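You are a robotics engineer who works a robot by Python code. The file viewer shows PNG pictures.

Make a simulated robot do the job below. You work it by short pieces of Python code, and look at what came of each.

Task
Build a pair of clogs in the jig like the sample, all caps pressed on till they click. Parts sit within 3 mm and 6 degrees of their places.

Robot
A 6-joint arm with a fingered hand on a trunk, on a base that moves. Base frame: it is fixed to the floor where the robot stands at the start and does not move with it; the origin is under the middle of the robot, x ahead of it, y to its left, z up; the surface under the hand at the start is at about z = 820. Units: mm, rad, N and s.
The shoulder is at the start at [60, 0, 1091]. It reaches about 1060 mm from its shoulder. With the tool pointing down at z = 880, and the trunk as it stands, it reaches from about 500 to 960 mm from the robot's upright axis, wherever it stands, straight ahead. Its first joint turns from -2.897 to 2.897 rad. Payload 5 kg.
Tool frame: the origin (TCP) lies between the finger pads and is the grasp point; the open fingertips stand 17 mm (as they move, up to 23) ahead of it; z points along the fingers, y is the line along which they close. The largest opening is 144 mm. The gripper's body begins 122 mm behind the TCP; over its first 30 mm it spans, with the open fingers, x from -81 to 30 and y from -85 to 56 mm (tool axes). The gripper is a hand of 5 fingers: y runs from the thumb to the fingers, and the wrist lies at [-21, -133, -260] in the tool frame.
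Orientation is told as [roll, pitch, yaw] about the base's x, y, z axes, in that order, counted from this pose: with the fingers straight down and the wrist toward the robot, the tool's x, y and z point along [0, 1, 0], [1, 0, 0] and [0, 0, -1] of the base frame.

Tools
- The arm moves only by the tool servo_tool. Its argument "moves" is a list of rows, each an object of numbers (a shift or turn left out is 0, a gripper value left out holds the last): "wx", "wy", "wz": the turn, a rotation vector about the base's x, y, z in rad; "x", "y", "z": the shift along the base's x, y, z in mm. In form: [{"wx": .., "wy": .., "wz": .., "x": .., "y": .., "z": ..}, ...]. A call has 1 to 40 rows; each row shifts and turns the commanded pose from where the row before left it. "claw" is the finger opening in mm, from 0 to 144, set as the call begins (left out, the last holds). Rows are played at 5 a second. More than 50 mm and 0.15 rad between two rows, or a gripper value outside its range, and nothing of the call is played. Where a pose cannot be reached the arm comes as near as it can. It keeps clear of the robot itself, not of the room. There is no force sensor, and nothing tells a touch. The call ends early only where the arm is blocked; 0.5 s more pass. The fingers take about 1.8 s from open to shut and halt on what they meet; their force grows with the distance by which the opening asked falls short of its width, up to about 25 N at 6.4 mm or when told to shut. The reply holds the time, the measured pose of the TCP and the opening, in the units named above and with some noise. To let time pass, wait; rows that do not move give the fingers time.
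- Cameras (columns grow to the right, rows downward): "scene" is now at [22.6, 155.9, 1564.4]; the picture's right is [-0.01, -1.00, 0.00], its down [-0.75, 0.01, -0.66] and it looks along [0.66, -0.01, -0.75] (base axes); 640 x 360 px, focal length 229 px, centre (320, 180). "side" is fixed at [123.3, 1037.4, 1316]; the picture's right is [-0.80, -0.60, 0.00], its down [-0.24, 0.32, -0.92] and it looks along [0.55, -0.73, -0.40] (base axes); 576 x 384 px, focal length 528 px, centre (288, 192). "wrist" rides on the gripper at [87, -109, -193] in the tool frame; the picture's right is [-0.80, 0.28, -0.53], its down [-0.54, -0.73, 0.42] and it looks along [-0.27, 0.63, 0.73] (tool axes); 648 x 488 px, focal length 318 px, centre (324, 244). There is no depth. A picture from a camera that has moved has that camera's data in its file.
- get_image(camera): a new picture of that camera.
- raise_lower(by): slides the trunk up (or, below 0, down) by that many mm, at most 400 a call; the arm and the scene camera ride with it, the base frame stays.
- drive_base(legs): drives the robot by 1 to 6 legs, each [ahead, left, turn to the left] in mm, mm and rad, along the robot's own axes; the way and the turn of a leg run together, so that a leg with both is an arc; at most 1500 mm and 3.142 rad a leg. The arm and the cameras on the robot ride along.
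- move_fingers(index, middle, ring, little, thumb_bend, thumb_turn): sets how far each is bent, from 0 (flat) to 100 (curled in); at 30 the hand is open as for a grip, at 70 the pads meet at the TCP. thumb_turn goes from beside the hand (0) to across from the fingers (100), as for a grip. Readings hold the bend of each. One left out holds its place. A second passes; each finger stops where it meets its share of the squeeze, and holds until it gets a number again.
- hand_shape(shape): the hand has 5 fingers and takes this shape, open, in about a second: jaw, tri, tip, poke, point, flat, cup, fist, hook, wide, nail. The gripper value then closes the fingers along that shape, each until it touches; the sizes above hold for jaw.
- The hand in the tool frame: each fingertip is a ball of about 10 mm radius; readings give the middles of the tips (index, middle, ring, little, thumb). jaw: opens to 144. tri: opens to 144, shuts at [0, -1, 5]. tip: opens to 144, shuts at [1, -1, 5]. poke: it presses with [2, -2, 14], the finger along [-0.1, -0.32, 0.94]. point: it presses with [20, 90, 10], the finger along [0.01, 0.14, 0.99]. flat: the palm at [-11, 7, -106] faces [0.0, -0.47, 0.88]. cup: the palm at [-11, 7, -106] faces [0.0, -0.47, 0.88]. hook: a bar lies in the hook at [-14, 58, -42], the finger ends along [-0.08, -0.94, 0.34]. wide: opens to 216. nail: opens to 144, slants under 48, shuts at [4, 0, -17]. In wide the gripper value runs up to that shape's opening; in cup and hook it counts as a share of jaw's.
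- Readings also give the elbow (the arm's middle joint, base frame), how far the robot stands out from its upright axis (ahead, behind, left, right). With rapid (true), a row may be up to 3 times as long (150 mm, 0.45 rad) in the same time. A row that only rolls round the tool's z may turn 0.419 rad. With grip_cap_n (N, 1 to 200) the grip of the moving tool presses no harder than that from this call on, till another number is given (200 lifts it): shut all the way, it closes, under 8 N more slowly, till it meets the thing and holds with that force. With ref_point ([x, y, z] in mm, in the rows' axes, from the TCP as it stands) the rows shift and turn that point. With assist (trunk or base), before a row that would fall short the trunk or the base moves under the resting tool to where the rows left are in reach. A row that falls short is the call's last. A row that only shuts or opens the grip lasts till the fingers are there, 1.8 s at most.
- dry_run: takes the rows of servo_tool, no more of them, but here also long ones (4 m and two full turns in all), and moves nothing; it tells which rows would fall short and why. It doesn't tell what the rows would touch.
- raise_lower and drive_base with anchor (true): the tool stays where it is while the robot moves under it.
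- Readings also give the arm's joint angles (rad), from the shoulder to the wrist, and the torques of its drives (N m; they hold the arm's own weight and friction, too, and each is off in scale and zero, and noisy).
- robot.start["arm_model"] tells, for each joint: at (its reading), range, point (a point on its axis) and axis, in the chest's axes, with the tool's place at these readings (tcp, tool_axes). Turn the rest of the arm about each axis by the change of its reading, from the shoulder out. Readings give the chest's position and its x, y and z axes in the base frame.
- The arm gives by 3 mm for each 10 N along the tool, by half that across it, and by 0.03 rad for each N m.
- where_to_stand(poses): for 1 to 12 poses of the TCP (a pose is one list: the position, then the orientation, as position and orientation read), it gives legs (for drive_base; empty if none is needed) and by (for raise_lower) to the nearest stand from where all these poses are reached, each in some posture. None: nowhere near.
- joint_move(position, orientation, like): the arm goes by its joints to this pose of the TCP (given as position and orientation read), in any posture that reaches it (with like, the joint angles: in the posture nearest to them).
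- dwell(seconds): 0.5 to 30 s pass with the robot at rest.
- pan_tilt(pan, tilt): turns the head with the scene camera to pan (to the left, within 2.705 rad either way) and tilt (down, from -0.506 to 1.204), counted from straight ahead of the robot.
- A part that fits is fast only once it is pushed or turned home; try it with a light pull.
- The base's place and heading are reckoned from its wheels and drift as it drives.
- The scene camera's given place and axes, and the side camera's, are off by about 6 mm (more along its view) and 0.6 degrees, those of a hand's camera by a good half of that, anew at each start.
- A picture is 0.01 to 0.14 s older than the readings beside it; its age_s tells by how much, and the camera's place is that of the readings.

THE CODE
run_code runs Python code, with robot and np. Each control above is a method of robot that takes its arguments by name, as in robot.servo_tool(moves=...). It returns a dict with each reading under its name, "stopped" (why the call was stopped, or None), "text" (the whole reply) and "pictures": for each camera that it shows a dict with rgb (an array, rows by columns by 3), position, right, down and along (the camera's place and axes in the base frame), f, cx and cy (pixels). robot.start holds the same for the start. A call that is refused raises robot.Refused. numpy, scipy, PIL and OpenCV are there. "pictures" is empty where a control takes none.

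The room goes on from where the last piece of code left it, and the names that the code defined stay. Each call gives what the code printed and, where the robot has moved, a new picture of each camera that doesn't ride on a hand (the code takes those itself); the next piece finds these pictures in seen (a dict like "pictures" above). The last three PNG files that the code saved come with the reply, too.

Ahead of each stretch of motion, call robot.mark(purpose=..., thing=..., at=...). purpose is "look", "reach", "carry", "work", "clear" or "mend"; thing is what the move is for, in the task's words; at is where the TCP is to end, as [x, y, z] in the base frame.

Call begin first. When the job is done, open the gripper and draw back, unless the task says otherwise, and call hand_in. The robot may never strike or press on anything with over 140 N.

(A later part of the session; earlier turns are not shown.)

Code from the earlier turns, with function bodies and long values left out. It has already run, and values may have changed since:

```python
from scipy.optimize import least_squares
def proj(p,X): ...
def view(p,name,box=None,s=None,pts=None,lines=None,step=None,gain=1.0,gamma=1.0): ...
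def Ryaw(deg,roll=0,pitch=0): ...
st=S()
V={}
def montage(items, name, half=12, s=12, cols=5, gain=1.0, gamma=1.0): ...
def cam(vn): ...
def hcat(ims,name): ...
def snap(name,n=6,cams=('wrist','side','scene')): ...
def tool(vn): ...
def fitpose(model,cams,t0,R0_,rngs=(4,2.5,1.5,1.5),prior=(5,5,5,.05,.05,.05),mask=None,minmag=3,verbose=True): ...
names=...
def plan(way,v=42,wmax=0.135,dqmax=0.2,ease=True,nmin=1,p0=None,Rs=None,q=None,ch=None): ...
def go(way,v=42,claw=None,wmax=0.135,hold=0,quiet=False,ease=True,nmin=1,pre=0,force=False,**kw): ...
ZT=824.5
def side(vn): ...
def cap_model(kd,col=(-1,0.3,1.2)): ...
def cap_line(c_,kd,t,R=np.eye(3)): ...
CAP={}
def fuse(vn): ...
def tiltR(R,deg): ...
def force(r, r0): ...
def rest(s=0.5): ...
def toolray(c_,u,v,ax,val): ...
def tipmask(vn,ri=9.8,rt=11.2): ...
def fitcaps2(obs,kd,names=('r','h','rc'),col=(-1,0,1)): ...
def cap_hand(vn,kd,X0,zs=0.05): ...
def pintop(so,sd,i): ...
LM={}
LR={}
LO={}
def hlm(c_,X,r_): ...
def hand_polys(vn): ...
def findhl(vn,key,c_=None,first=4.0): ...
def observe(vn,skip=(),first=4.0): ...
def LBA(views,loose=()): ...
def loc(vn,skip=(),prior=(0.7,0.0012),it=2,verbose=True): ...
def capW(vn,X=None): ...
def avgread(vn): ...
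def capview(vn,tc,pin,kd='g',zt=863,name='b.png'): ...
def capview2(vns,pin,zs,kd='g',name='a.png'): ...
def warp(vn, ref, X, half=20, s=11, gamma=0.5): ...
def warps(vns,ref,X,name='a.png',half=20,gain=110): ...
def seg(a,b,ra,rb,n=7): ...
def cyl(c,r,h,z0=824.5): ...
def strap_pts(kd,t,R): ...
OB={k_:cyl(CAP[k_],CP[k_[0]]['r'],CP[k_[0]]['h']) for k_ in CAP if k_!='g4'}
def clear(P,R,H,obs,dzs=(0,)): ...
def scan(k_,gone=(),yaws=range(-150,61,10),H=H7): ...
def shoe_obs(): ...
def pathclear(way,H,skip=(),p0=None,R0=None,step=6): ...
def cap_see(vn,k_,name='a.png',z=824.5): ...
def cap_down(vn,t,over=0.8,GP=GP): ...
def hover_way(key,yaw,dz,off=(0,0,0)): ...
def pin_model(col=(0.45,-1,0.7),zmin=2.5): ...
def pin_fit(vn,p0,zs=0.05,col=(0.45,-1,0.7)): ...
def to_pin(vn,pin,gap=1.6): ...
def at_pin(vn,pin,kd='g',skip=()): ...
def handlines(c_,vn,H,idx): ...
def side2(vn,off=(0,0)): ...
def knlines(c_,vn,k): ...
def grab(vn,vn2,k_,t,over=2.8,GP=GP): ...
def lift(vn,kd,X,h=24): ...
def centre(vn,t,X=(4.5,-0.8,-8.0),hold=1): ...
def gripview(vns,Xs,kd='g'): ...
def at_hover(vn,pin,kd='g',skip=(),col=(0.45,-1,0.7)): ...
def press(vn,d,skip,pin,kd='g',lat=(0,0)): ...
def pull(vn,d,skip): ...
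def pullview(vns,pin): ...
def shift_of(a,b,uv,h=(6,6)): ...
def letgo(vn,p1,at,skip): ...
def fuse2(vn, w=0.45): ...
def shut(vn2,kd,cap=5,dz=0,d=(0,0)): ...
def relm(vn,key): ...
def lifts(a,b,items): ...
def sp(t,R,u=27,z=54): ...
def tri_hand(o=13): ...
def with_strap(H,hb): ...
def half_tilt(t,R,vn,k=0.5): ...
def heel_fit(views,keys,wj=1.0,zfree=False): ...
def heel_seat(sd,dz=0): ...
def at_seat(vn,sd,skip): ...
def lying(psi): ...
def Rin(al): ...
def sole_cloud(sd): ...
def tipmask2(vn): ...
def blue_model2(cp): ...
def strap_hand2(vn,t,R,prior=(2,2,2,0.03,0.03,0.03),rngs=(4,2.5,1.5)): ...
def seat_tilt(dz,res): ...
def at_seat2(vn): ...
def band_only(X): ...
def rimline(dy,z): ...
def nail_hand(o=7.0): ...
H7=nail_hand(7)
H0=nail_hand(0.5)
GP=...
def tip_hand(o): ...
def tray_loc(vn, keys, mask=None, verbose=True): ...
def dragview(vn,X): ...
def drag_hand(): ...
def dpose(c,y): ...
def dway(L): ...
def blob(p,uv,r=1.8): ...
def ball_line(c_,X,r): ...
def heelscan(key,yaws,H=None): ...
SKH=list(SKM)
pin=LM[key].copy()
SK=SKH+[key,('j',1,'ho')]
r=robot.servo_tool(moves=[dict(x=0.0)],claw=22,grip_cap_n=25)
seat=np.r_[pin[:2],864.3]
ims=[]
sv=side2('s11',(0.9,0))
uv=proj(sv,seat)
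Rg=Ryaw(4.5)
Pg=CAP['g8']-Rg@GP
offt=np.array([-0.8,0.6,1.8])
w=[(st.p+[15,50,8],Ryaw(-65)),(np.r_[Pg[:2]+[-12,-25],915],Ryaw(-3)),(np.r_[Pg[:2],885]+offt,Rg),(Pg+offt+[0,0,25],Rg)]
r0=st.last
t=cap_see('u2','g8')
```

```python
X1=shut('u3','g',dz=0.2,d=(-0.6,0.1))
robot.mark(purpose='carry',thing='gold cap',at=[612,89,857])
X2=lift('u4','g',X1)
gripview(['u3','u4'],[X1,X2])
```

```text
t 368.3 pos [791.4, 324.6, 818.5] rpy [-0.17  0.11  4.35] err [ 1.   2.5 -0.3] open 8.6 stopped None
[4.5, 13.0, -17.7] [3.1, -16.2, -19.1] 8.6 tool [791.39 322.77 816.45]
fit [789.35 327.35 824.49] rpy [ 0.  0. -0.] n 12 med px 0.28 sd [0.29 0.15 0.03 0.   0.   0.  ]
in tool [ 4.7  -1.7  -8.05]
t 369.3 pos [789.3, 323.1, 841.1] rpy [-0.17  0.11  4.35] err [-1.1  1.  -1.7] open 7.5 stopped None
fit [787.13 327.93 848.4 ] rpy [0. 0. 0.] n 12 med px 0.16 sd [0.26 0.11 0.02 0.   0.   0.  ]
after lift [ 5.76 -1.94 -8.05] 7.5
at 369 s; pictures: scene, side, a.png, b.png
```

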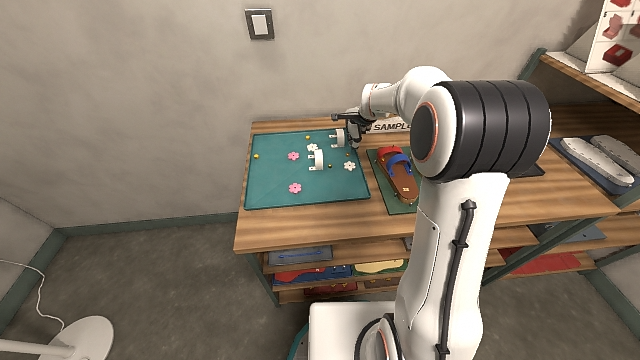

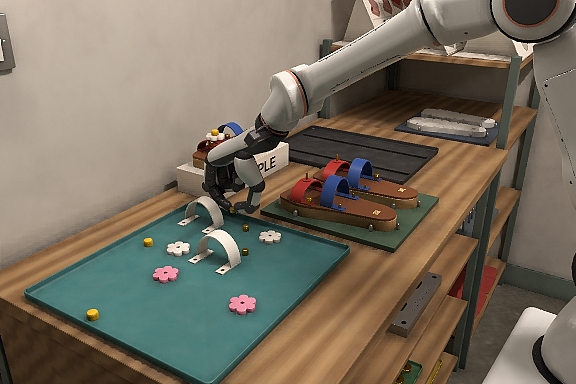

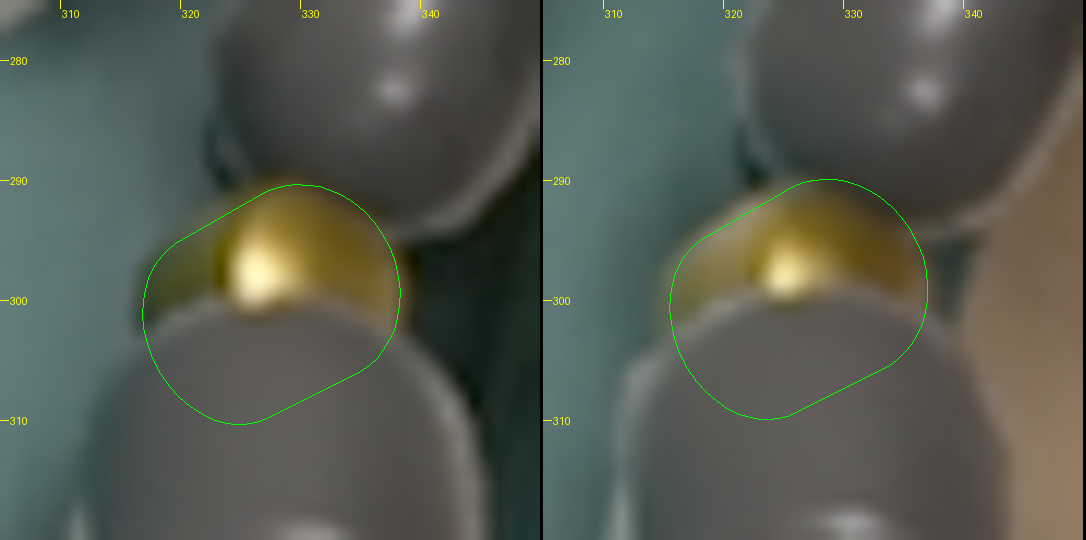

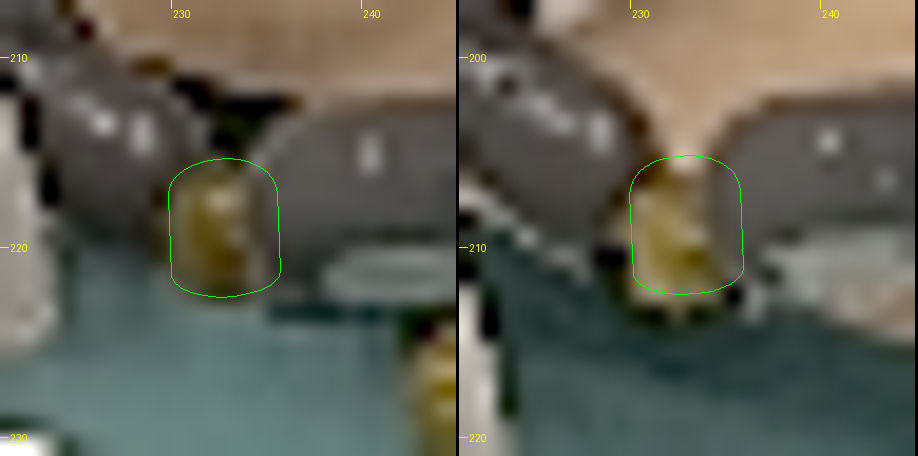

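```python
OB.pop('g8',None)
Xc=np.array([5.2,-1.25,-6.9])
key=('p',-1,2); heelscan(key,range(-100,-78,3))
Ph,Rh=hover_way(key,-90,26); print(Ph)
w=[(st.p+[-10,-15,75],Ryaw(-3)),(np.r_[Ph[:2]+[8,30],928],Rh),(np.r_[Ph[:2],922],Rh),(Ph+[0,0,2],Rh)]
print(pathclear(w,H0),plan(w,[25,40,20,10])[3])
```

```text
-100 [(np.float64(-3.0), 'blue1', -9), (np.float64(-6.3), 'blue1', -9)] (np.float64(0.73), array([ 0.14,  0.25,  1.84, -1.11,  1.39,  1.53]))
-97 [(np.float64(-1.6), 'blue1', -9), (np.float64(-4.3), 'blue1', -9)] (np.float64(0.71), array([ 0.15,  0.24,  1.86, -1.1 ,  1.35,  1.51]))
-94 [(np.float64(0.2), 'blue1', -9), (np.float64(-2.0), 'blue1', -9)] (np.float64(0.68), array([ 0.15,  0.22,  1.88, -1.1 ,  1.3 ,  1.49]))
-91 [(np.float64(1.5), 'blue-1', -9), (np.float64(0.5), 'blue1', -9)] (np.float64(0.66), array([ 0.15,  0.2 ,  1.91, -1.1 ,  1.26,  1.47]))
-88 [(np.float64(1.5), 'blue-1', -9), (np.float64(2.9), 'cm13', -9)] (np.float64(0.64), array([ 0.16,  0.19,  1.93, -1.09,  1.21,  1.44]))
-85 [(np.float64(-0.1), 'blue-1', -9), (np.float64(0.3), 'blue-1', -9)] (np.float64(0.62), array([ 0.17,  0.17,  1.95, -1.09,  1.17,  1.42]))
-82 [(np.float64(-3.2), 'blue-1', -9), (np.float64(-2.9), 'blue-1', -9)] (np.float64(0.6), array([ 0.17,  0.15,  1.97, -1.08,  1.12,  1.39]))
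-79 [(np.float64(-6.2), 'blue-1', -9), (np.float64(-5.9), 'blue-1', -9)] (np.float64(0.58), array([ 0.18,  0.14,  1.99, -1.07,  1.07,  1.37]))
[612.13  89.09 892.02]
[(np.float64(9.7), 'w1'), (np.float64(19.5), 'blue1'), (np.float64(20.5), 'blue-1'), (np.float64(4.5), 'blue-1')] {'n': 21, 'err': np.float64(0.0), 'q6': np.float64(0.46), 'marg': np.float64(0.68), 'q': array([ 0.15,  0.16,  1.88, -1.09,  1.31,  1.39])}
at 369 s; pictures: none, as the robot has not moved
```

```python
def perobs(key,y,dz,H,names=('blue1','blue-1','cm13','cm12','c13','c12','pin13','pin12','pin-12','pin-13')):
    P,R=hover_way(key,y,dz); return {n:round(float(clear(P,R,H,{n:OB[n]})[0]),1) for n in names if n in OB and clear(P,R,H,{n:OB[n]})[0]<10}
print(perobs(key,-88,-9,H0),perobs(key,-88,-4,H7))
Ph,Rh=hover_way(key,-88,26)
w=[(st.p+[-10,-15,75],Ryaw(-3)),(np.r_[Ph[:2]+[8,30],928],Rh),(np.r_[Ph[:2],922],Rh),(Ph+[0,0,2],Rh)]
go(w,v=[25,40,20,10],hold=1)
pin=LM[key].copy(); SK=SKH+[key,('j',1,'ho')]
pf=at_hover('u5',pin,skip=SK,col=(-1,-0.4,0.7))
c_=cam('u5'); print(findhl('u5',key),proj(c_,hlm(c_,LM[key],LR[key])))
for k_ in LO['u5']: print(k_,np.round(LO['u5'][k_]-proj(c_,hlm(c_,LM[k_],LR[k_])),2))
```

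```text
{'blue1': 4.4, 'blue-1': 1.5, 'cm13': 6.1, 'pin13': 4.9, 'pin-12': 1.6} {'blue1': 3.6, 'blue-1': 3.9, 'cm13': 7.3, 'pin13': 7.8, 'pin-12': 9.2}
t 373.8 pos [612.4, 88.6, 891.0] rpy [ -0.34   0.   -87.95] err [ 0.2 -0.3 -3. ] open 0.0 stopped None
loc u5 3 [-0.18  1.17  0.16  0.02  0.01 -0.01] rms 0.14 []
fit [616.58  91.4  897.56] rpy [0. 0. 0.] n 0 med px nan sd [1.5  1.5  0.03 0.   0.   0.  ]
cap in tool [ 5.2  -1.25 -6.9 ] open 0.0
fit [618.    91.5  862.92] rpy [-0.  0. -0.] n 22 med px 0.27 sd [0.16 0.13 0.03 0.   0.   0.  ]
pin fit - map [ 0.67  1.16 -0.  ] cap-pin [-0.75  1.06 24.64]
[303.88 311.06] [304.85 309.77]
('j', 1, 'fi') [0.27 0.03]
('j', 1, 'hi') [-0.11 -0.05]
('j', -1, 'fi') [-0.16 -0.07]
at 374 s; pictures: scene, side, a.png
```

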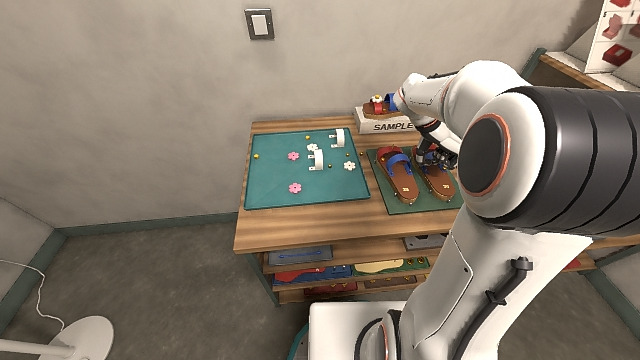

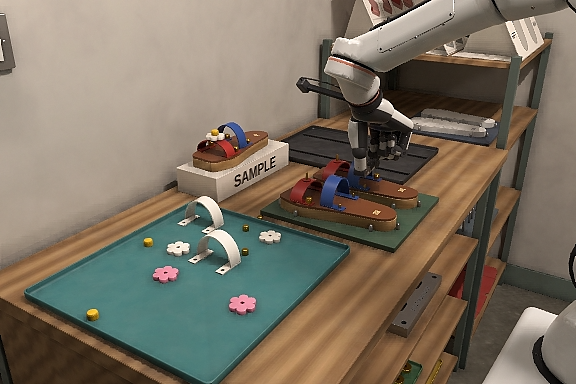

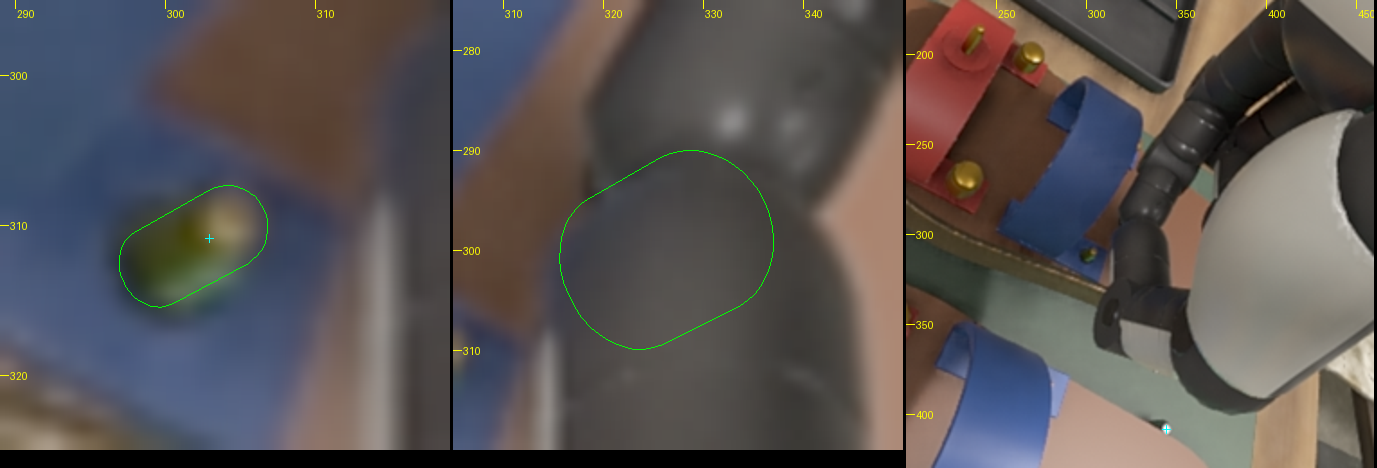

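```python
snap('v0',n=12)
p=V['v0_scene']; view(p,'a.png',(340,135,390,180),20,gamma=0.8)
view(side('v0'),'b.png',(225,180,305,240),14,gamma=0.8)
view(cam('u5'),'c.png',None,2)
```

```text
at 374 s; pictures: a.png, b.png, c.png
```

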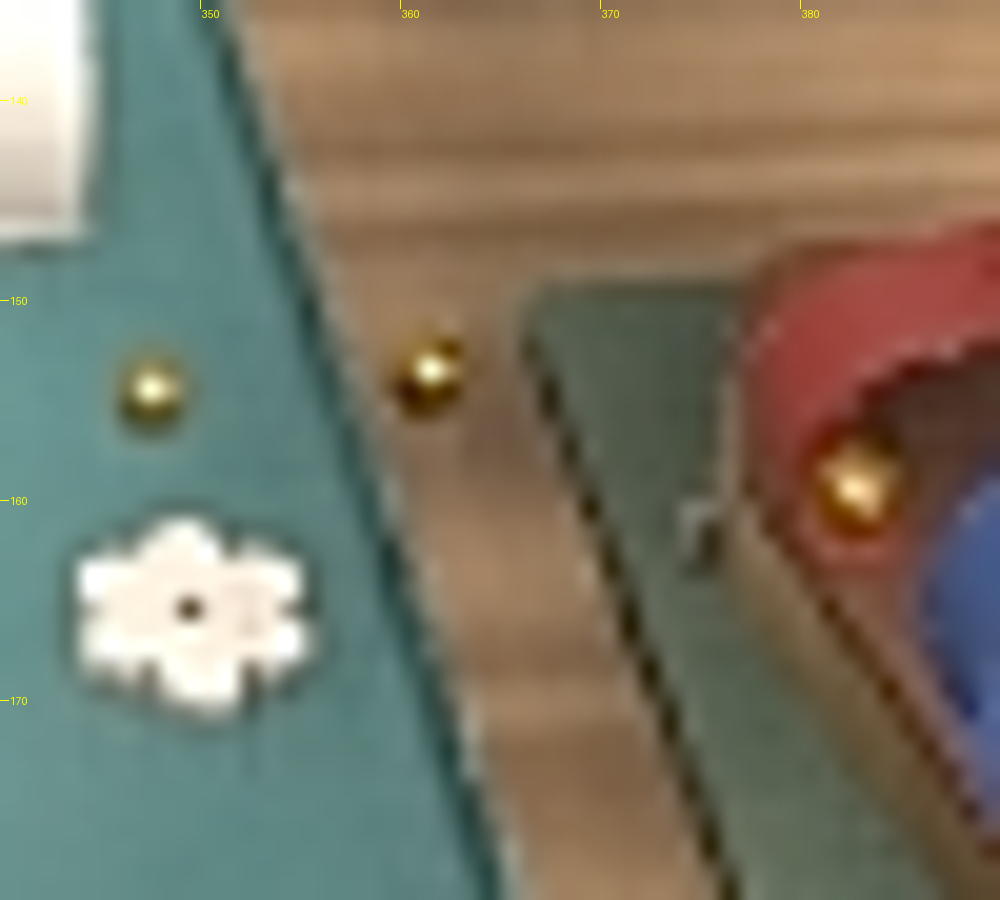

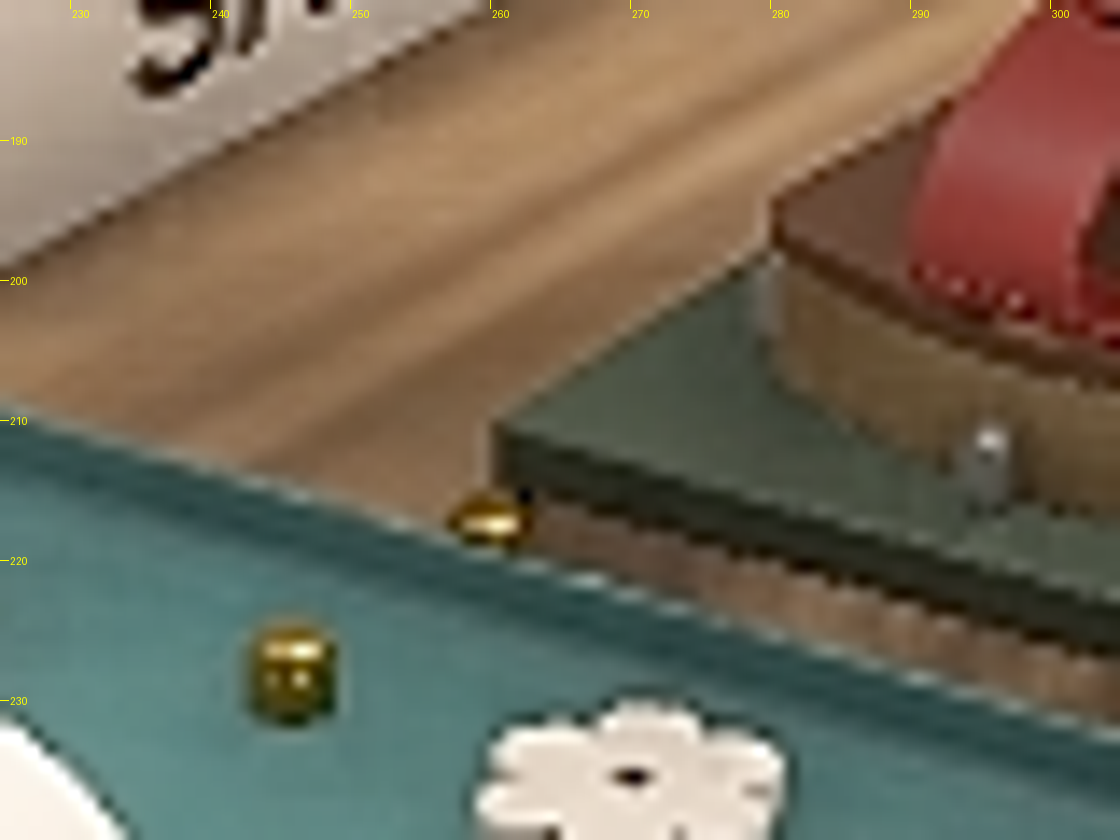

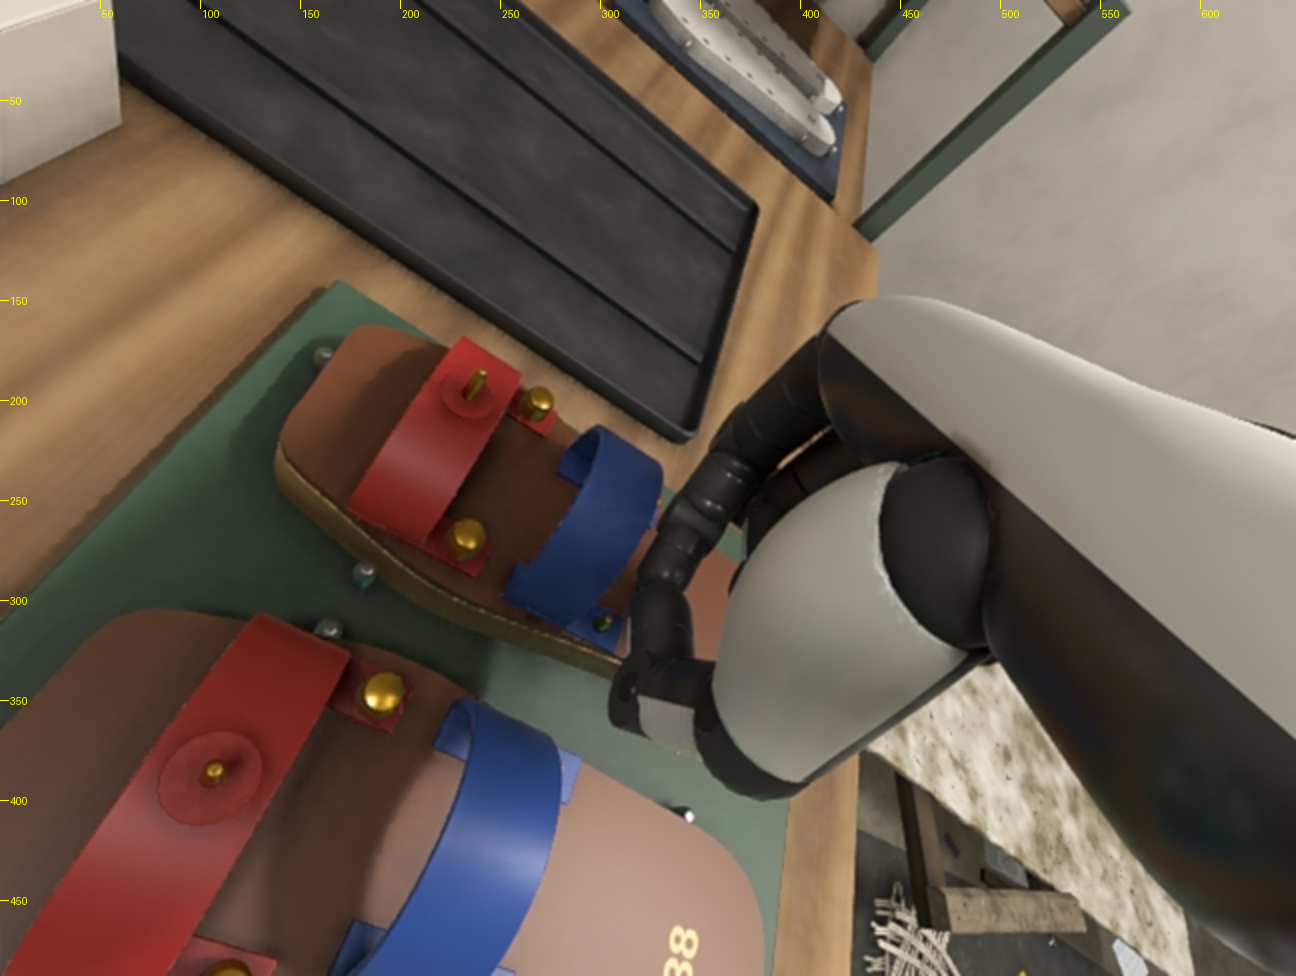

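```python
for i,(pp,RR,rr) in enumerate(st.log):
    if rr.get('shape')=='nail' and rr['opening']<12:
        f=rr['fingertips']; print(i,rr['time_s'],np.round(pp,1),'yaw',round(np.degrees(rr['orientation'][2])),'open',rr['opening'],f[0],f[4],rr['bend'][0],rr['bend'][4],rr['bend'][5])
names=[k for k in V if V[k].get('cam')=='wrist' and V[k]['read'].get('shape')=='nail' and V[k]['read']['opening']<12]
print([(k,V[k]['read']['time_s'],V[k]['read']['opening']) for k in names])
```

```text
68 147.1 [687.7 534.4 818.7] yaw -60 open 7.9 [5.5, 13.3, -15.7] [3.5, -15.0, -18.3] 74.0 53.0 100.0
69 148.1 [687.7 534.4 842.7] yaw -60 open 7.4 [5.5, 13.3, -15.7] [3.5, -15.0, -18.3] 74.0 53.0 100.0
70 152.0 [663.5 227.1 871.4] yaw -91 open 7.4 [5.5, 13.3, -15.7] [3.5, -15.0, -18.3] 74.0 53.0 100.0
71 152.7 [663.3 225.3 868.7] yaw -91 open 7.4 [5.5, 13.3, -15.7] [3.5, -15.0, -18.3] 74.0 53.0 100.0
72 153.7 [663.3 225.3 862.7] yaw -91 open 7.0 [5.5, 13.3, -15.7] [3.1, -15.5, -18.1] 74.0 54.0 100.0
73 155.0 [663.7 225.  858.7] yaw -91 open 6.2 [4.9, 11.6, -15.9] [2.0, -14.9, -18.0] 74.0 53.0 100.0
74 155.9 [663.7 225.  854.7] yaw -91 open 7.2 [6.5, 12.0, -15.6] [1.3, -14.0, -19.4] 74.0 53.0 100.0
75 157.0 [664.3 225.  864.1] yaw -91 open 5.1 [5.5, 11.7, -16.2] [4.0, -15.4, -18.3] 74.0 53.0 100.0
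76 158.0 [664.3 225.  867.1] yaw -91 open 5.0 [5.5, 11.7, -16.2] [4.0, -15.4, -18.3] 74.0 54.0 100.0
77 158.8 [664.3 225.  863.6] yaw -91 open 5.5 [5.5, 11.7, -16.2] [4.0, -15.4, -18.3] 74.0 54.0 100.0
80 167.5 [788.9 535.7 817. ] yaw -63 open 9.8 [5.0, 13.8, -16.4] [2.3, -15.6, -17.5] 74.0 53.0 100.0
81 171.9 [672.9 152.8 892.1] yaw -78 open 9.5 [5.0, 13.8, -16.4] [2.3, -15.6, -17.5] 74.0 53.0 100.0
82 173.3 [673.5 151.3 868.2] yaw -78 open 9.5 [5.0, 13.8, -16.4] [2.3, -15.6, -17.5] 74.0 53.0 100.0
83 174.2 [673.5 151.4 860.2] yaw -78 open 9.5 [5.0, 13.8, -16.4] [2.3, -15.6, -17.5] 74.0 53.0 100.0
84 175.5 [673.3 151.6 852. ] yaw -78 open 8.5 [4.7, 12.7, -15.9] [4.1, -14.9, -18.7] 74.0 53.0 100.0
85 176.4 [673.3 151.6 848.5] yaw -78 open 9.7 [5.6, 12.8, -16.3] [4.5, -15.1, -19.3] 74.0 53.0 100.0
86 177.6 [673.3 151.6 861.5] yaw -78 open 6.3 [4.8, 13.2, -15.9] [3.2, -15.4, -18.1] 74.0 54.0 100.0
87 178.5 [673.3 151.6 864.5] yaw -78 open 5.7 [3.9, 12.5, -15.1] [2.9, -15.1, -18.4] 74.0 54.0 100.0
88 179.2 [673.3 151.6 861.5] yaw -78 open 5.8 [3.9, 12.5, -15.1] [2.9, -15.1, -18.4] 74.0 54.0 100.0
91 188.1 [817.1 550.4 818.6] yaw -68 open 8.3 [5.0, 13.0, -15.9] [2.6, -17.1, -19.4] 74.0 52.0 100.0
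92 193.1 [677.3  92.4 893.2] yaw -91 open 0.1 [4.6, 7.1, -15.9] [2.6, -10.0, -18.2] 75.0 57.0 100.0
95 201.0 [815.7 550.4 816.3] yaw -68 open 9.3 [5.0, 13.8, -17.1] [3.1, -15.5, -17.9] 74.0 53.0 100.0
96 202.1 [815.7 550.4 840.3] yaw -68 open 7.8 [5.1, 12.2, -16.7] [3.1, -15.5, -17.9] 74.0 53.0 100.0
97 203.3 [815.7 550.4 820.9] yaw -68 open 7.4 [5.1, 12.2, -16.7] [3.1, -15.5, -17.9] 74.0 53.0 100.0
99 208.3 [811.4 548.8 816.5] yaw -68 open 9.0 [5.4, 12.7, -16.0] [3.8, -15.9, -17.6] 74.0 53.0 100.0
100 209.4 [811.4 548.8 840.5] yaw -68 open 8.4 [5.4, 12.7, -16.0] [3.8, -15.9, -17.6] 74.0 53.0 100.0
101 213.9 [675.6  92.5 891.5] yaw -91 open 8.5 [5.4, 12.7, -16.0] [3.8, -15.9, -17.6] 74.0 53.0 100.0
102 215.0 [676.2  92.1 868.3] yaw -91 open 8.5 [5.4, 12.7, -16.0] [3.8, -15.9, -17.6] 74.0 53.0 100.0
103 216.1 [676.4  92.5 861.3] yaw -91 open 7.8 [5.4, 12.7, -16.0] [3.8, -15.4, -17.9] 74.0 53.0 100.0
104 217.8 [675.9  92.5 850.5] yaw -91 open 8.6 [6.4, 12.0, -16.6] [4.2, -15.2, -18.8] 74.0 53.0 100.0
105 219.1 [675.9  92.5 865.8] yaw -91 open 6.3 [5.8, 12.5, -16.8] [3.4, -15.4, -17.4] 74.0 53.0 100.0
106 219.8 [675.9  92.5 863. ] yaw -91 open 4.7 [5.8, 12.5, -16.8] [3.4, -15.4, -17.4] 74.0 54.0 100.0
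109 230.0 [727.  585.9 816.8] yaw -18 open 7.7 [5.4, 12.4, -16.2] [2.7, -15.9, -18.4] 74.0 53.0 100.0
110 231.0 [727.  585.9 840.8] yaw -18 open 7.3 [5.4, 12.4, -16.2] [2.7, -15.9, -18.4] 74.0 53.0 100.0
111 236.0 [683.   17.8 892.2] yaw -78 open 6.9 [5.4, 12.4, -16.2] [2.8, -15.5, -17.3] 74.0 53.0 100.0
112 237.5 [683.3  16.6 867.1] yaw -78 open 6.9 [5.4, 12.4, -16.2] [2.8, -15.5, -17.3] 74.0 53.0 100.0
113 238.4 [683.1  16.6 858.9] yaw -78 open 6.6 [5.4, 12.4, -16.2] [2.8, -15.5, -17.3] 74.0 53.0 100.0
114 239.9 [682.8  16.6 848.3] yaw -78 open 7.4 [5.7, 12.3, -16.7] [3.6, -15.4, -18.3] 75.0 53.0 100.0
115 241.3 [682.8  16.6 863.6] yaw -78 open 6.2 [5.6, 12.1, -15.7] [3.6, -15.4, -18.3] 74.0 53.0 100.0
116 241.9 [682.8  16.6 861.4] yaw -78 open 6.1 [5.6, 12.1, -15.7] [3.6, -15.4, -18.3] 74.0 53.0 100.0
154 347.7 [761.7 370.5 818.8] yaw -91 open 8.9 [5.5, 13.8, -15.6] [2.7, -16.1, -18.4] 74.0 52.0 100.0
155 348.7 [761.7 370.5 842.8] yaw -91 open 9.1 [5.5, 13.8, -15.6] [2.7, -16.1, -18.4] 74.0 52.0 100.0
156 352.9 [618.3  25.7 893.9] yaw -78 open 8.5 [5.5, 13.8, -15.6] [3.0, -15.6, -17.3] 74.0 53.0 100.0
157 354.3 [619.6  26.1 869.9] yaw -78 open 8.5 [5.5, 13.8, -15.6] [3.0, -15.6, -17.3] 74.0 53.0 100.0
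158 355.4 [618.9  25.8 861.9] yaw -78 open 8.5 [5.5, 13.8, -15.6] [3.4, -16.0, -17.5] 74.0 53.0 100.0
159 356.9 [618.9  25.8 851.3] yaw -78 open 8.7 [4.0, 12.2, -16.8] [4.0, -15.0, -19.4] 75.0 53.0 100.0
160 358.2 [618.9  25.8 866. ] yaw -78 open 7.0 [4.0, 12.2, -16.8] [4.5, -14.9, -17.9] 74.0 54.0 100.0
164 368.3 [790.4 322.1 818.8] yaw 4 open 8.6 [4.5, 13.0, -17.7] [3.1, -16.2, -19.1] 74.0 52.0 100.0
165 369.3 [790.4 322.1 842.8] yaw 4 open 7.5 [4.7, 11.9, -16.3] [3.1, -16.2, -19.1] 74.0 52.0 100.0
166 373.8 [612.2  88.9 894. ] yaw -88 open 0.0 [6.0, 7.4, -15.5] [3.4, -9.9, -18.0] 75.0 57.0 100.0
Traceback (most recent call last):
  File "code225", line 4, in <module>
    names=[k for k in V if V[k].get('cam')=='wrist' and V[k]['read'].get('shape')=='nail' and V[k]['read']['opening']<12]
                                                        ~~~~^^^^^^^^
KeyError: 'read'
at 374 s; pictures: none, as the robot has not moved
```

```python
def pinchtile(k): 
    c_=cam(k); T_,R_=tool(k); return (c_,(329,298),k,None,[cap_line(c_,'g',T_+R_@np.array([4.9,-1.3,-7.1]))])
montage([pinchtile(k) for k in ['i7','i8','j0','k2','k3','l8','l9','m0','n2','n3','n4','s5']],'a.png',half=19,s=9,cols=4,gamma=0.6)
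montage([pinchtile(k) for k in ['l1','l4','l5','s3','u3','u4','s4','s5']],'b.png',half=19,s=9,cols=4,gamma=0.6)
```

```text
at 374 s; pictures: a.png, b.png
```

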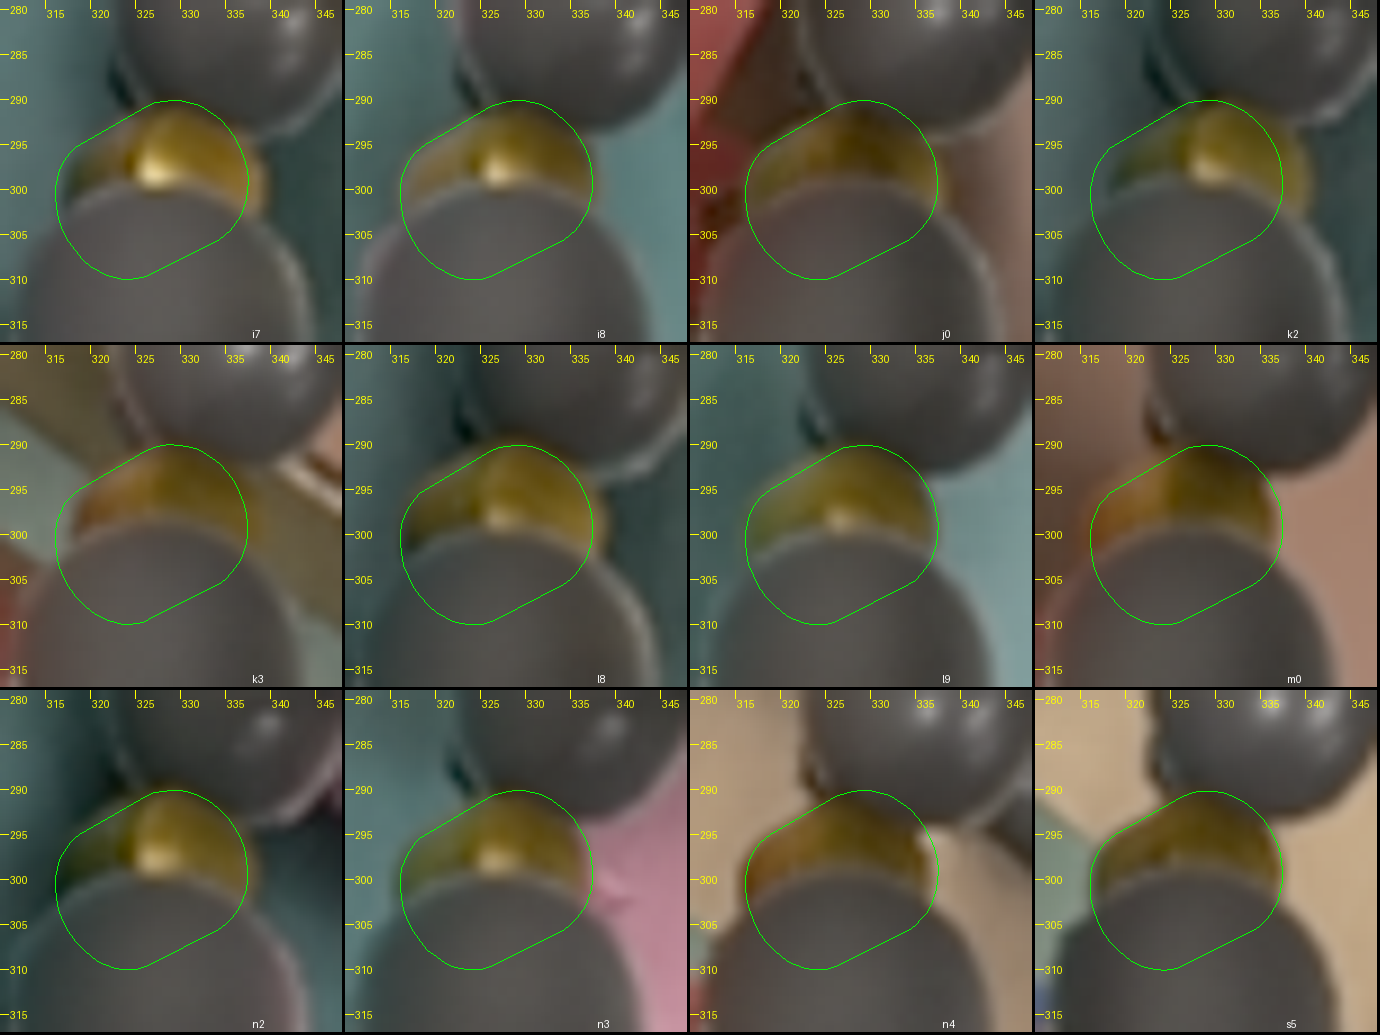

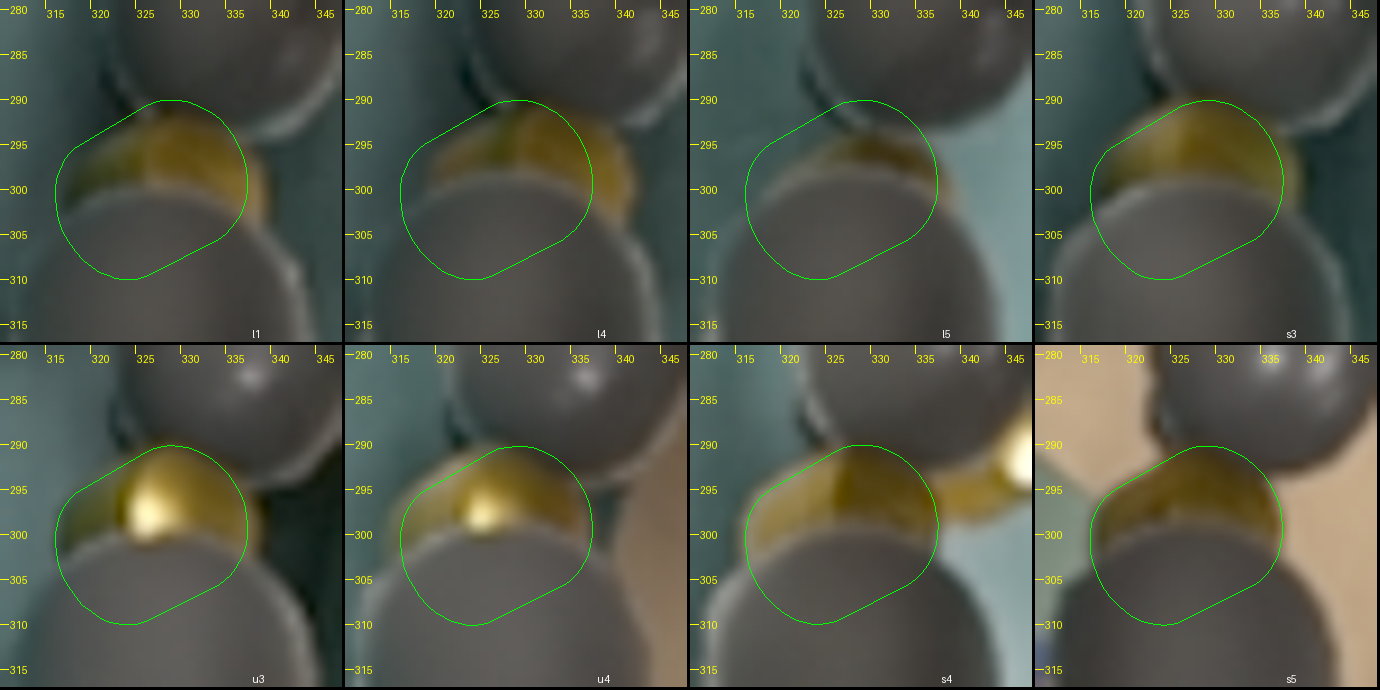

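```python
p=V['v0_scene']
def hl(p,uv,r=1.6):
    a=np.array(p['rgb'],float).sum(2); ys,xs=np.mgrid[0:a.shape[0],0:a.shape[1]]; u=np.array(uv,float)
    for _ in range(4):
        m=np.hypot(xs+.5-u[0],ys+.5-u[1])<r; w=np.clip(a[m]-0.6*a[m].max(),0,None); u=np.array([((xs+.5)[m]*w).sum(),((ys+.5)[m]*w).sum()])/w.sum()
    return u
o6=np.array([347.6,154.7])-proj(p,CAP['g6']+[0,0,6]); print(o6)
sv=side2('v0',(0.9,0.1))
for z in(824,826,828):
    s=least_squares(lambda x:proj(p,np.r_[x,z])+o6-[361.4,153.9],[747,285]); print(z,s.x,proj(sv,np.r_[s.x,z]),proj(sv,np.r_[s.x,z+5.8]))
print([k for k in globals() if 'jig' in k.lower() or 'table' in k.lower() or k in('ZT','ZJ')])
for k_ in LM:
    if k_[0]=='j': print(k_,LM[k_])
# earlier wrist views of that channel
for vn in ('s0','r4'):
    c_=cam(vn); print(vn,proj(c_,np.array([747,285,821.])))
c_=cam('r4'); view(c_,'a.png',(280,330,460,488),6,gamma=0.8,lines=[proj(c_,rimline(0.3,836.2))])
```

```text
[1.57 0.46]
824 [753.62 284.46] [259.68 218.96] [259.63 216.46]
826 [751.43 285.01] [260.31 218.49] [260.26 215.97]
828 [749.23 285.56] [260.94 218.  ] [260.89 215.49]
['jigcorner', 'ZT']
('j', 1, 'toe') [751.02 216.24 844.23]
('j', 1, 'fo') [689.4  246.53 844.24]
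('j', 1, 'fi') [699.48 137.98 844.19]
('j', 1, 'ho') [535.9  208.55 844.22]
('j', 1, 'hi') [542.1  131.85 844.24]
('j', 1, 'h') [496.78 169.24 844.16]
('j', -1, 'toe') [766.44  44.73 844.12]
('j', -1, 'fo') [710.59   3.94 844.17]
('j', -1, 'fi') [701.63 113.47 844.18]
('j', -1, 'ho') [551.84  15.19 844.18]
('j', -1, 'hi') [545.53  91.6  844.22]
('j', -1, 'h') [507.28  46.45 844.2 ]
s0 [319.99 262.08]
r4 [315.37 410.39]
at 374 s; pictures: a.png
```

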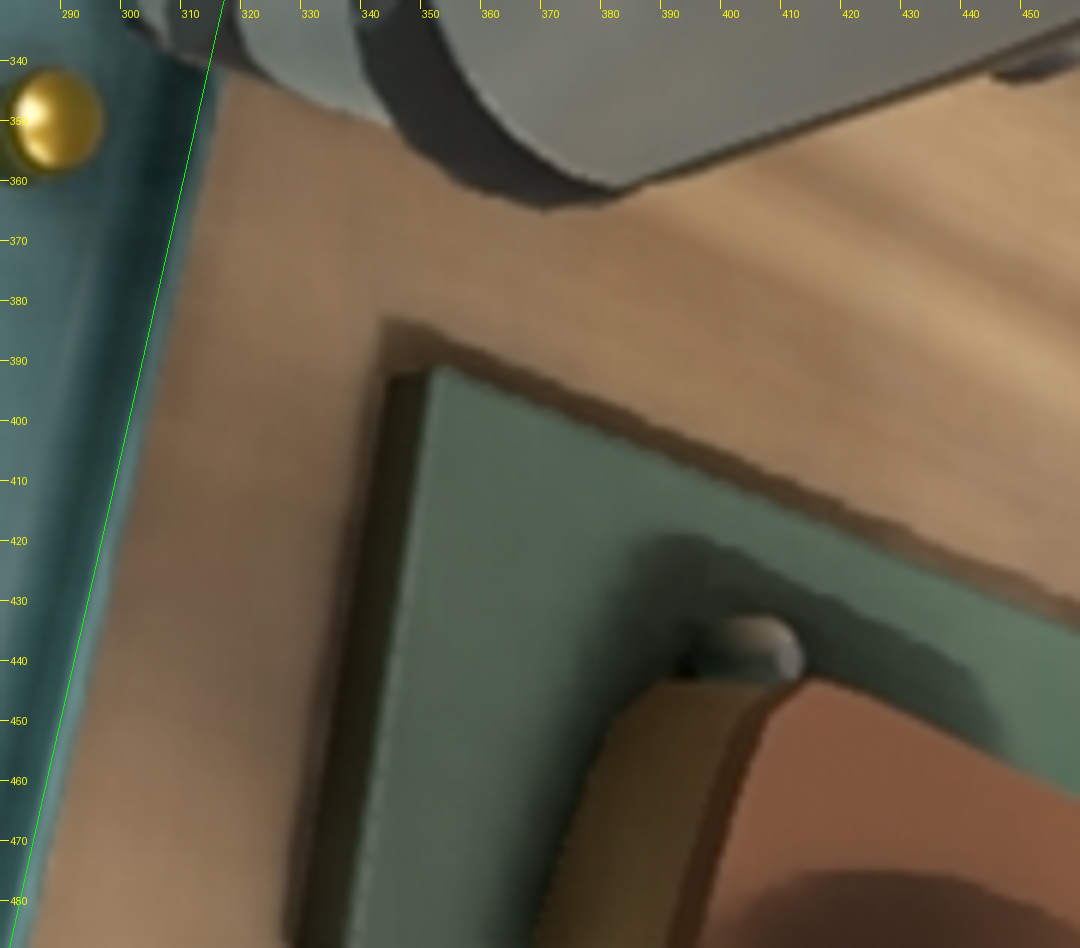

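```python
print(ZT)
c_=cam('r4')
def onz(c_,uv,z):
    d=c_['along']+(uv[0]-c_['cx'])/c_['f']*c_['right']+(uv[1]-c_['cy'])/c_['f']*c_['down']; return c_['position']+d*(z-c_['position'][2])/d[2]
for z in(831,832,833,834): print(z,onz(c_,(352.3,391),z),onz(c_,(338,485),z))
for z in(819.5,820.5,821.5): print(z,onz(c_,(345,393),z),onz(c_,(330.5,485),z),onz(c_,(286,485),836.2),onz(c_,(316,350),836.2))
gF=np.array([751.5,285,820.5])
Rg=Ryaw(-10); Pg=gF-Rg@GP; Pg[2]=890
w=[(st.p+[-2,2,32],None),(st.p+[25,45,38],Ryaw(-75)),(np.r_[Pg[:2]+[-5,-5],918],Ryaw(-14)),(Pg,Rg)]
print(pathclear(w,H7),plan(w,[16,30,40,16])[3])
robot.mark(purpose='mend',thing='fallen gold cap',at=list(map(float,Pg)))
go(w,v=[16,30,40,16],hold=1,claw=22,grip_cap_n=25)
snap('v1',n=10); fuse2('v1',0.3); c_=cam('v1'); uv=proj(c_,gF+[0,0,6]); print(uv)
view(c_,'a.png',(uv[0]-20,uv[1]-20,uv[0]+20,uv[1]+20),22,gamma=0.7); view(c_,'b.png',(180,200,460,460),4,gamma=0.8)
```

```text
824.5
831 [768.52 264.27 831.  ] [710.09 259.3  831.  ]
832 [768.16 264.94 832.  ] [710.01 260.   832.  ]
833 [767.81 265.61 833.  ] [709.93 260.7  833.  ]
834 [767.45 266.29 834.  ] [709.84 261.39 834.  ]
819.5 [768.5  262.81 819.5 ] [709.38 257.26 819.5 ] [699.69 298.69 836.2 ] [780.63 306.67 836.2 ]
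820.5 [768.16 263.45 820.5 ] [709.31 257.93 820.5 ] [699.69 298.69 836.2 ] [780.63 306.67 836.2 ]
821.5 [767.82 264.1  821.5 ] [709.23 258.6  821.5 ] [699.69 298.69 836.2 ] [780.63 306.67 836.2 ]
[(np.float64(4.4), 'blue-1'), (np.float64(23.7), 'blue-1'), (np.float64(22.4), 'red1'), (np.float64(54.7), 'red1')] {'n': 15, 'err': np.float64(0.0), 'q6': np.float64(0.55), 'marg': np.float64(0.67), 'q': array([ 0.03,  0.22,  1.82, -0.33,  0.55,  0.15])}
t 377.2 pos [753.4, 280.7, 888.1] rpy [-0.23 -0.11 -9.68] err [ 1.5  0.5 -1.9] open 22.1 stopped None
[282.29 325.28]
at 377 s; pictures: scene, side, a.png, b.png
```

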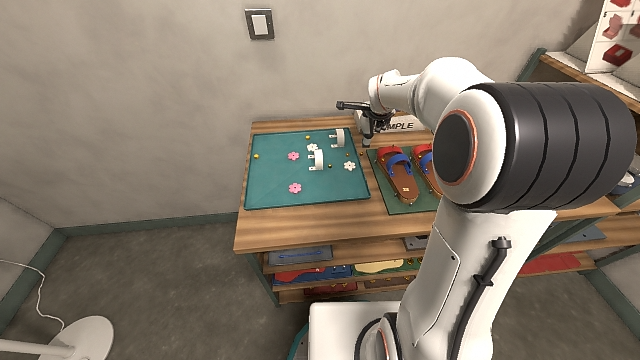

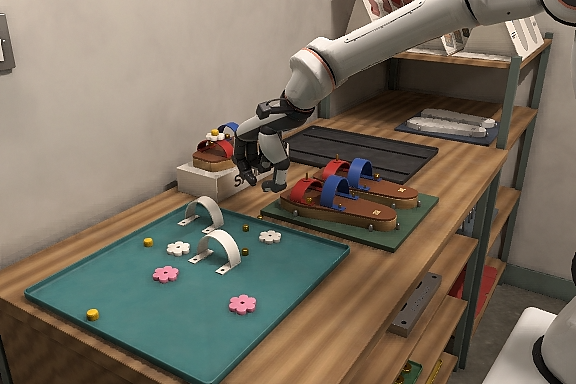

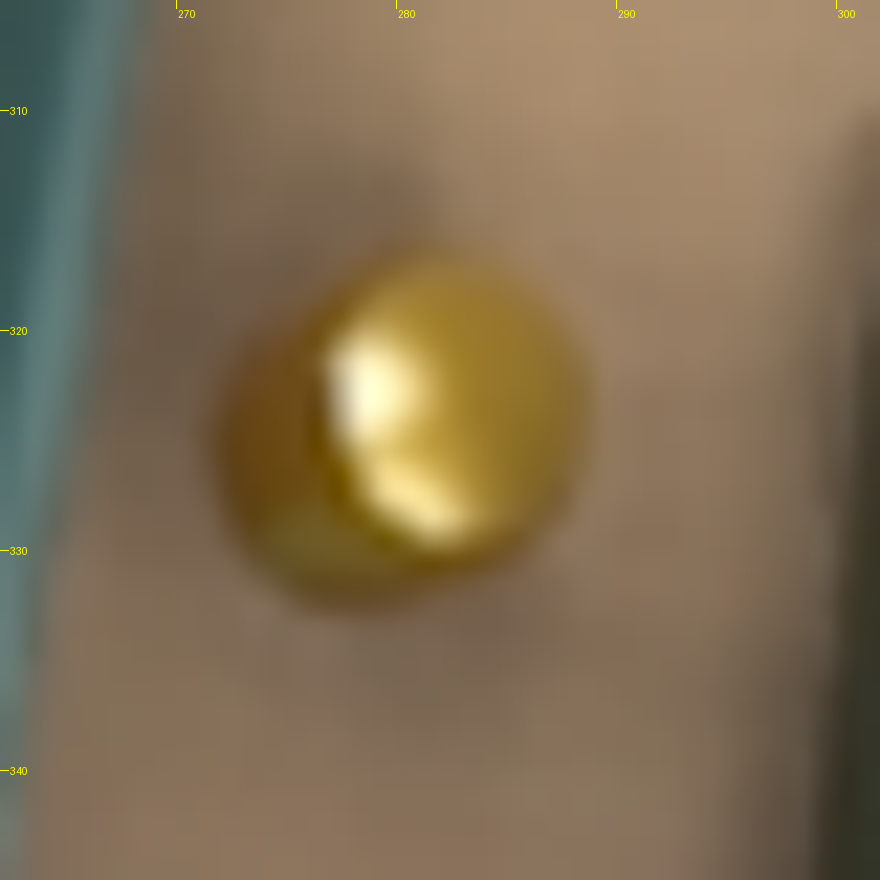

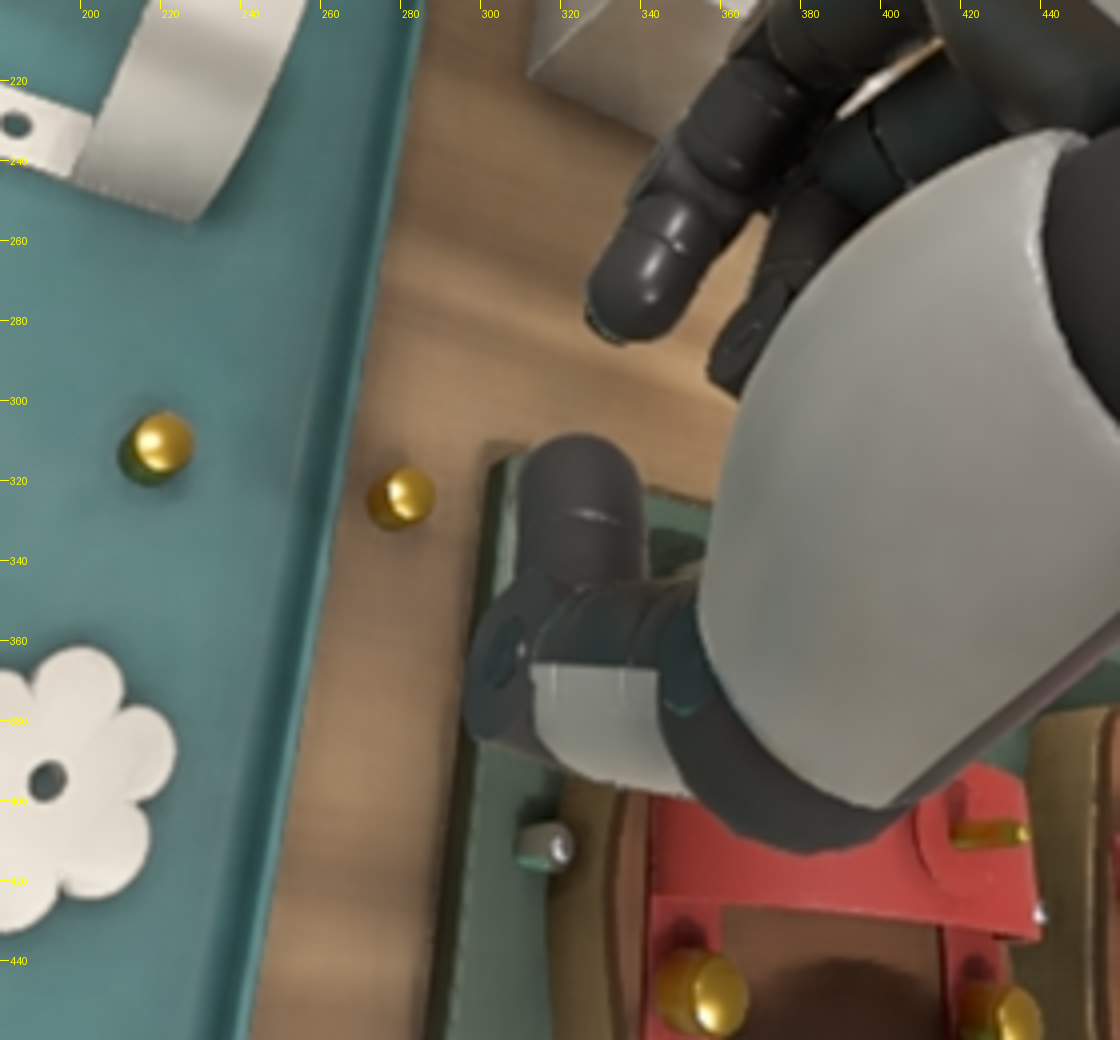

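```python
tray_loc('v1',['g6'])
c_=cam('v1'); CAP['g8']=gF.copy()
for z in (820,821,822):
    t,_=fitpose(cap_model('g',(0.3,0.3,1.0)),[c_],np.r_[gF[:2]+[0,1.5],z],np.eye(3),prior=(4,4,0.05,1e-4,1e-4,1e-4),rngs=(4,2.5,1.5),minmag=2.0)
t,_=fitpose(cap_model('g',(0.3,0.3,1.0)),[c_],np.r_[gF[:2]+[0,1.5],821],np.eye(3),prior=(4,4,0.05,1e-4,1e-4,1e-4),rngs=(4,2.5,1.5),minmag=2.0)
uv=proj(c_,t+[0,0,6]); a=view(c_,None,(uv[0]-16,uv[1]-16,uv[0]+16,uv[1]+16),18,gamma=0.7,lines=[cap_line(c_,'g',t)])
sv=side2('v1',(0.9,0.1)); uv=proj(sv,t+[0,0,6]); b=view(sv,None,(uv[0]-12,uv[1]-12,uv[0]+12,uv[1]+12),24,gamma=0.7,lines=[cap_line(sv,'g',t)]); hcat([a,b],'a.png')
CAP['g8']=t.copy()
e=np.array([768.3,264.6]); dj=np.array([-58.2,-5.2]); dj/=np.linalg.norm(dj); nj=np.array([-dj[1],dj[0]])
OB['jig']=np.array([[*(e+dj*s+nj*k),z] for s in np.arange(0,140,2) for k,z in((0,826),(0,831.5),(5,831.5),(10,831.5),(20,831.5))]+[[*(e+nj*k),831.5] for k in np.arange(0,60,2)])
OB['rimo']=np.array([[x,298.7+0.0986*(x-699.7),z] for x in np.arange(650,860,2) for z in(826,831,836.2)])
OB['jpins']=np.vstack([cyl(LM[k_],4,16,832) for k_ in LM if k_[0]=='j'])
print(OB['jig'][[0,4,-1]])
scan('g8',(),range(-20,30,2))
```

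```text
tray offsets [[-0.08  0.43  0.  ]]
fit [751.74 285.81 820.  ] rpy [ 0.  0. -0.] n 32 med px 0.33 sd [0.12 0.14 0.03 0.   0.   0.  ]
fit [751.4  286.22 821.  ] rpy [ 0.  0. -0.] n 32 med px 0.31 sd [0.12 0.13 0.03 0.   0.   0.  ]
fit [751.06 286.64 822.  ] rpy [ 0.  0. -0.] n 32 med px 0.25 sd [0.12 0.12 0.03 0.   0.   0.  ]
fit [751.4  286.22 821.  ] rpy [ 0.  0. -0.] n 32 med px 0.31 sd [0.12 0.13 0.03 0.   0.   0.  ]
[[768.3  264.6  826.  ]
 [770.08 244.68 831.5 ]
 [773.46 206.83 831.5 ]]
g8  -2:1rim(m0.7,q6 0.3) 0:3rim(m0.7,q6 0.3) 2:4rim(m0.7,q6 0.3) 4:6rim(m0.7,q6 0.4) 6:6rimo(m0.7,q6 0.4) 8:4rimo(m0.7,q6 0.4) 10:3rimo(m0.7,q6 0.4) 12:2rimo(m0.7,q6 0.4) 14:1rimo(m0.7,q6 0.5)
at 377 s; pictures: a.png
```

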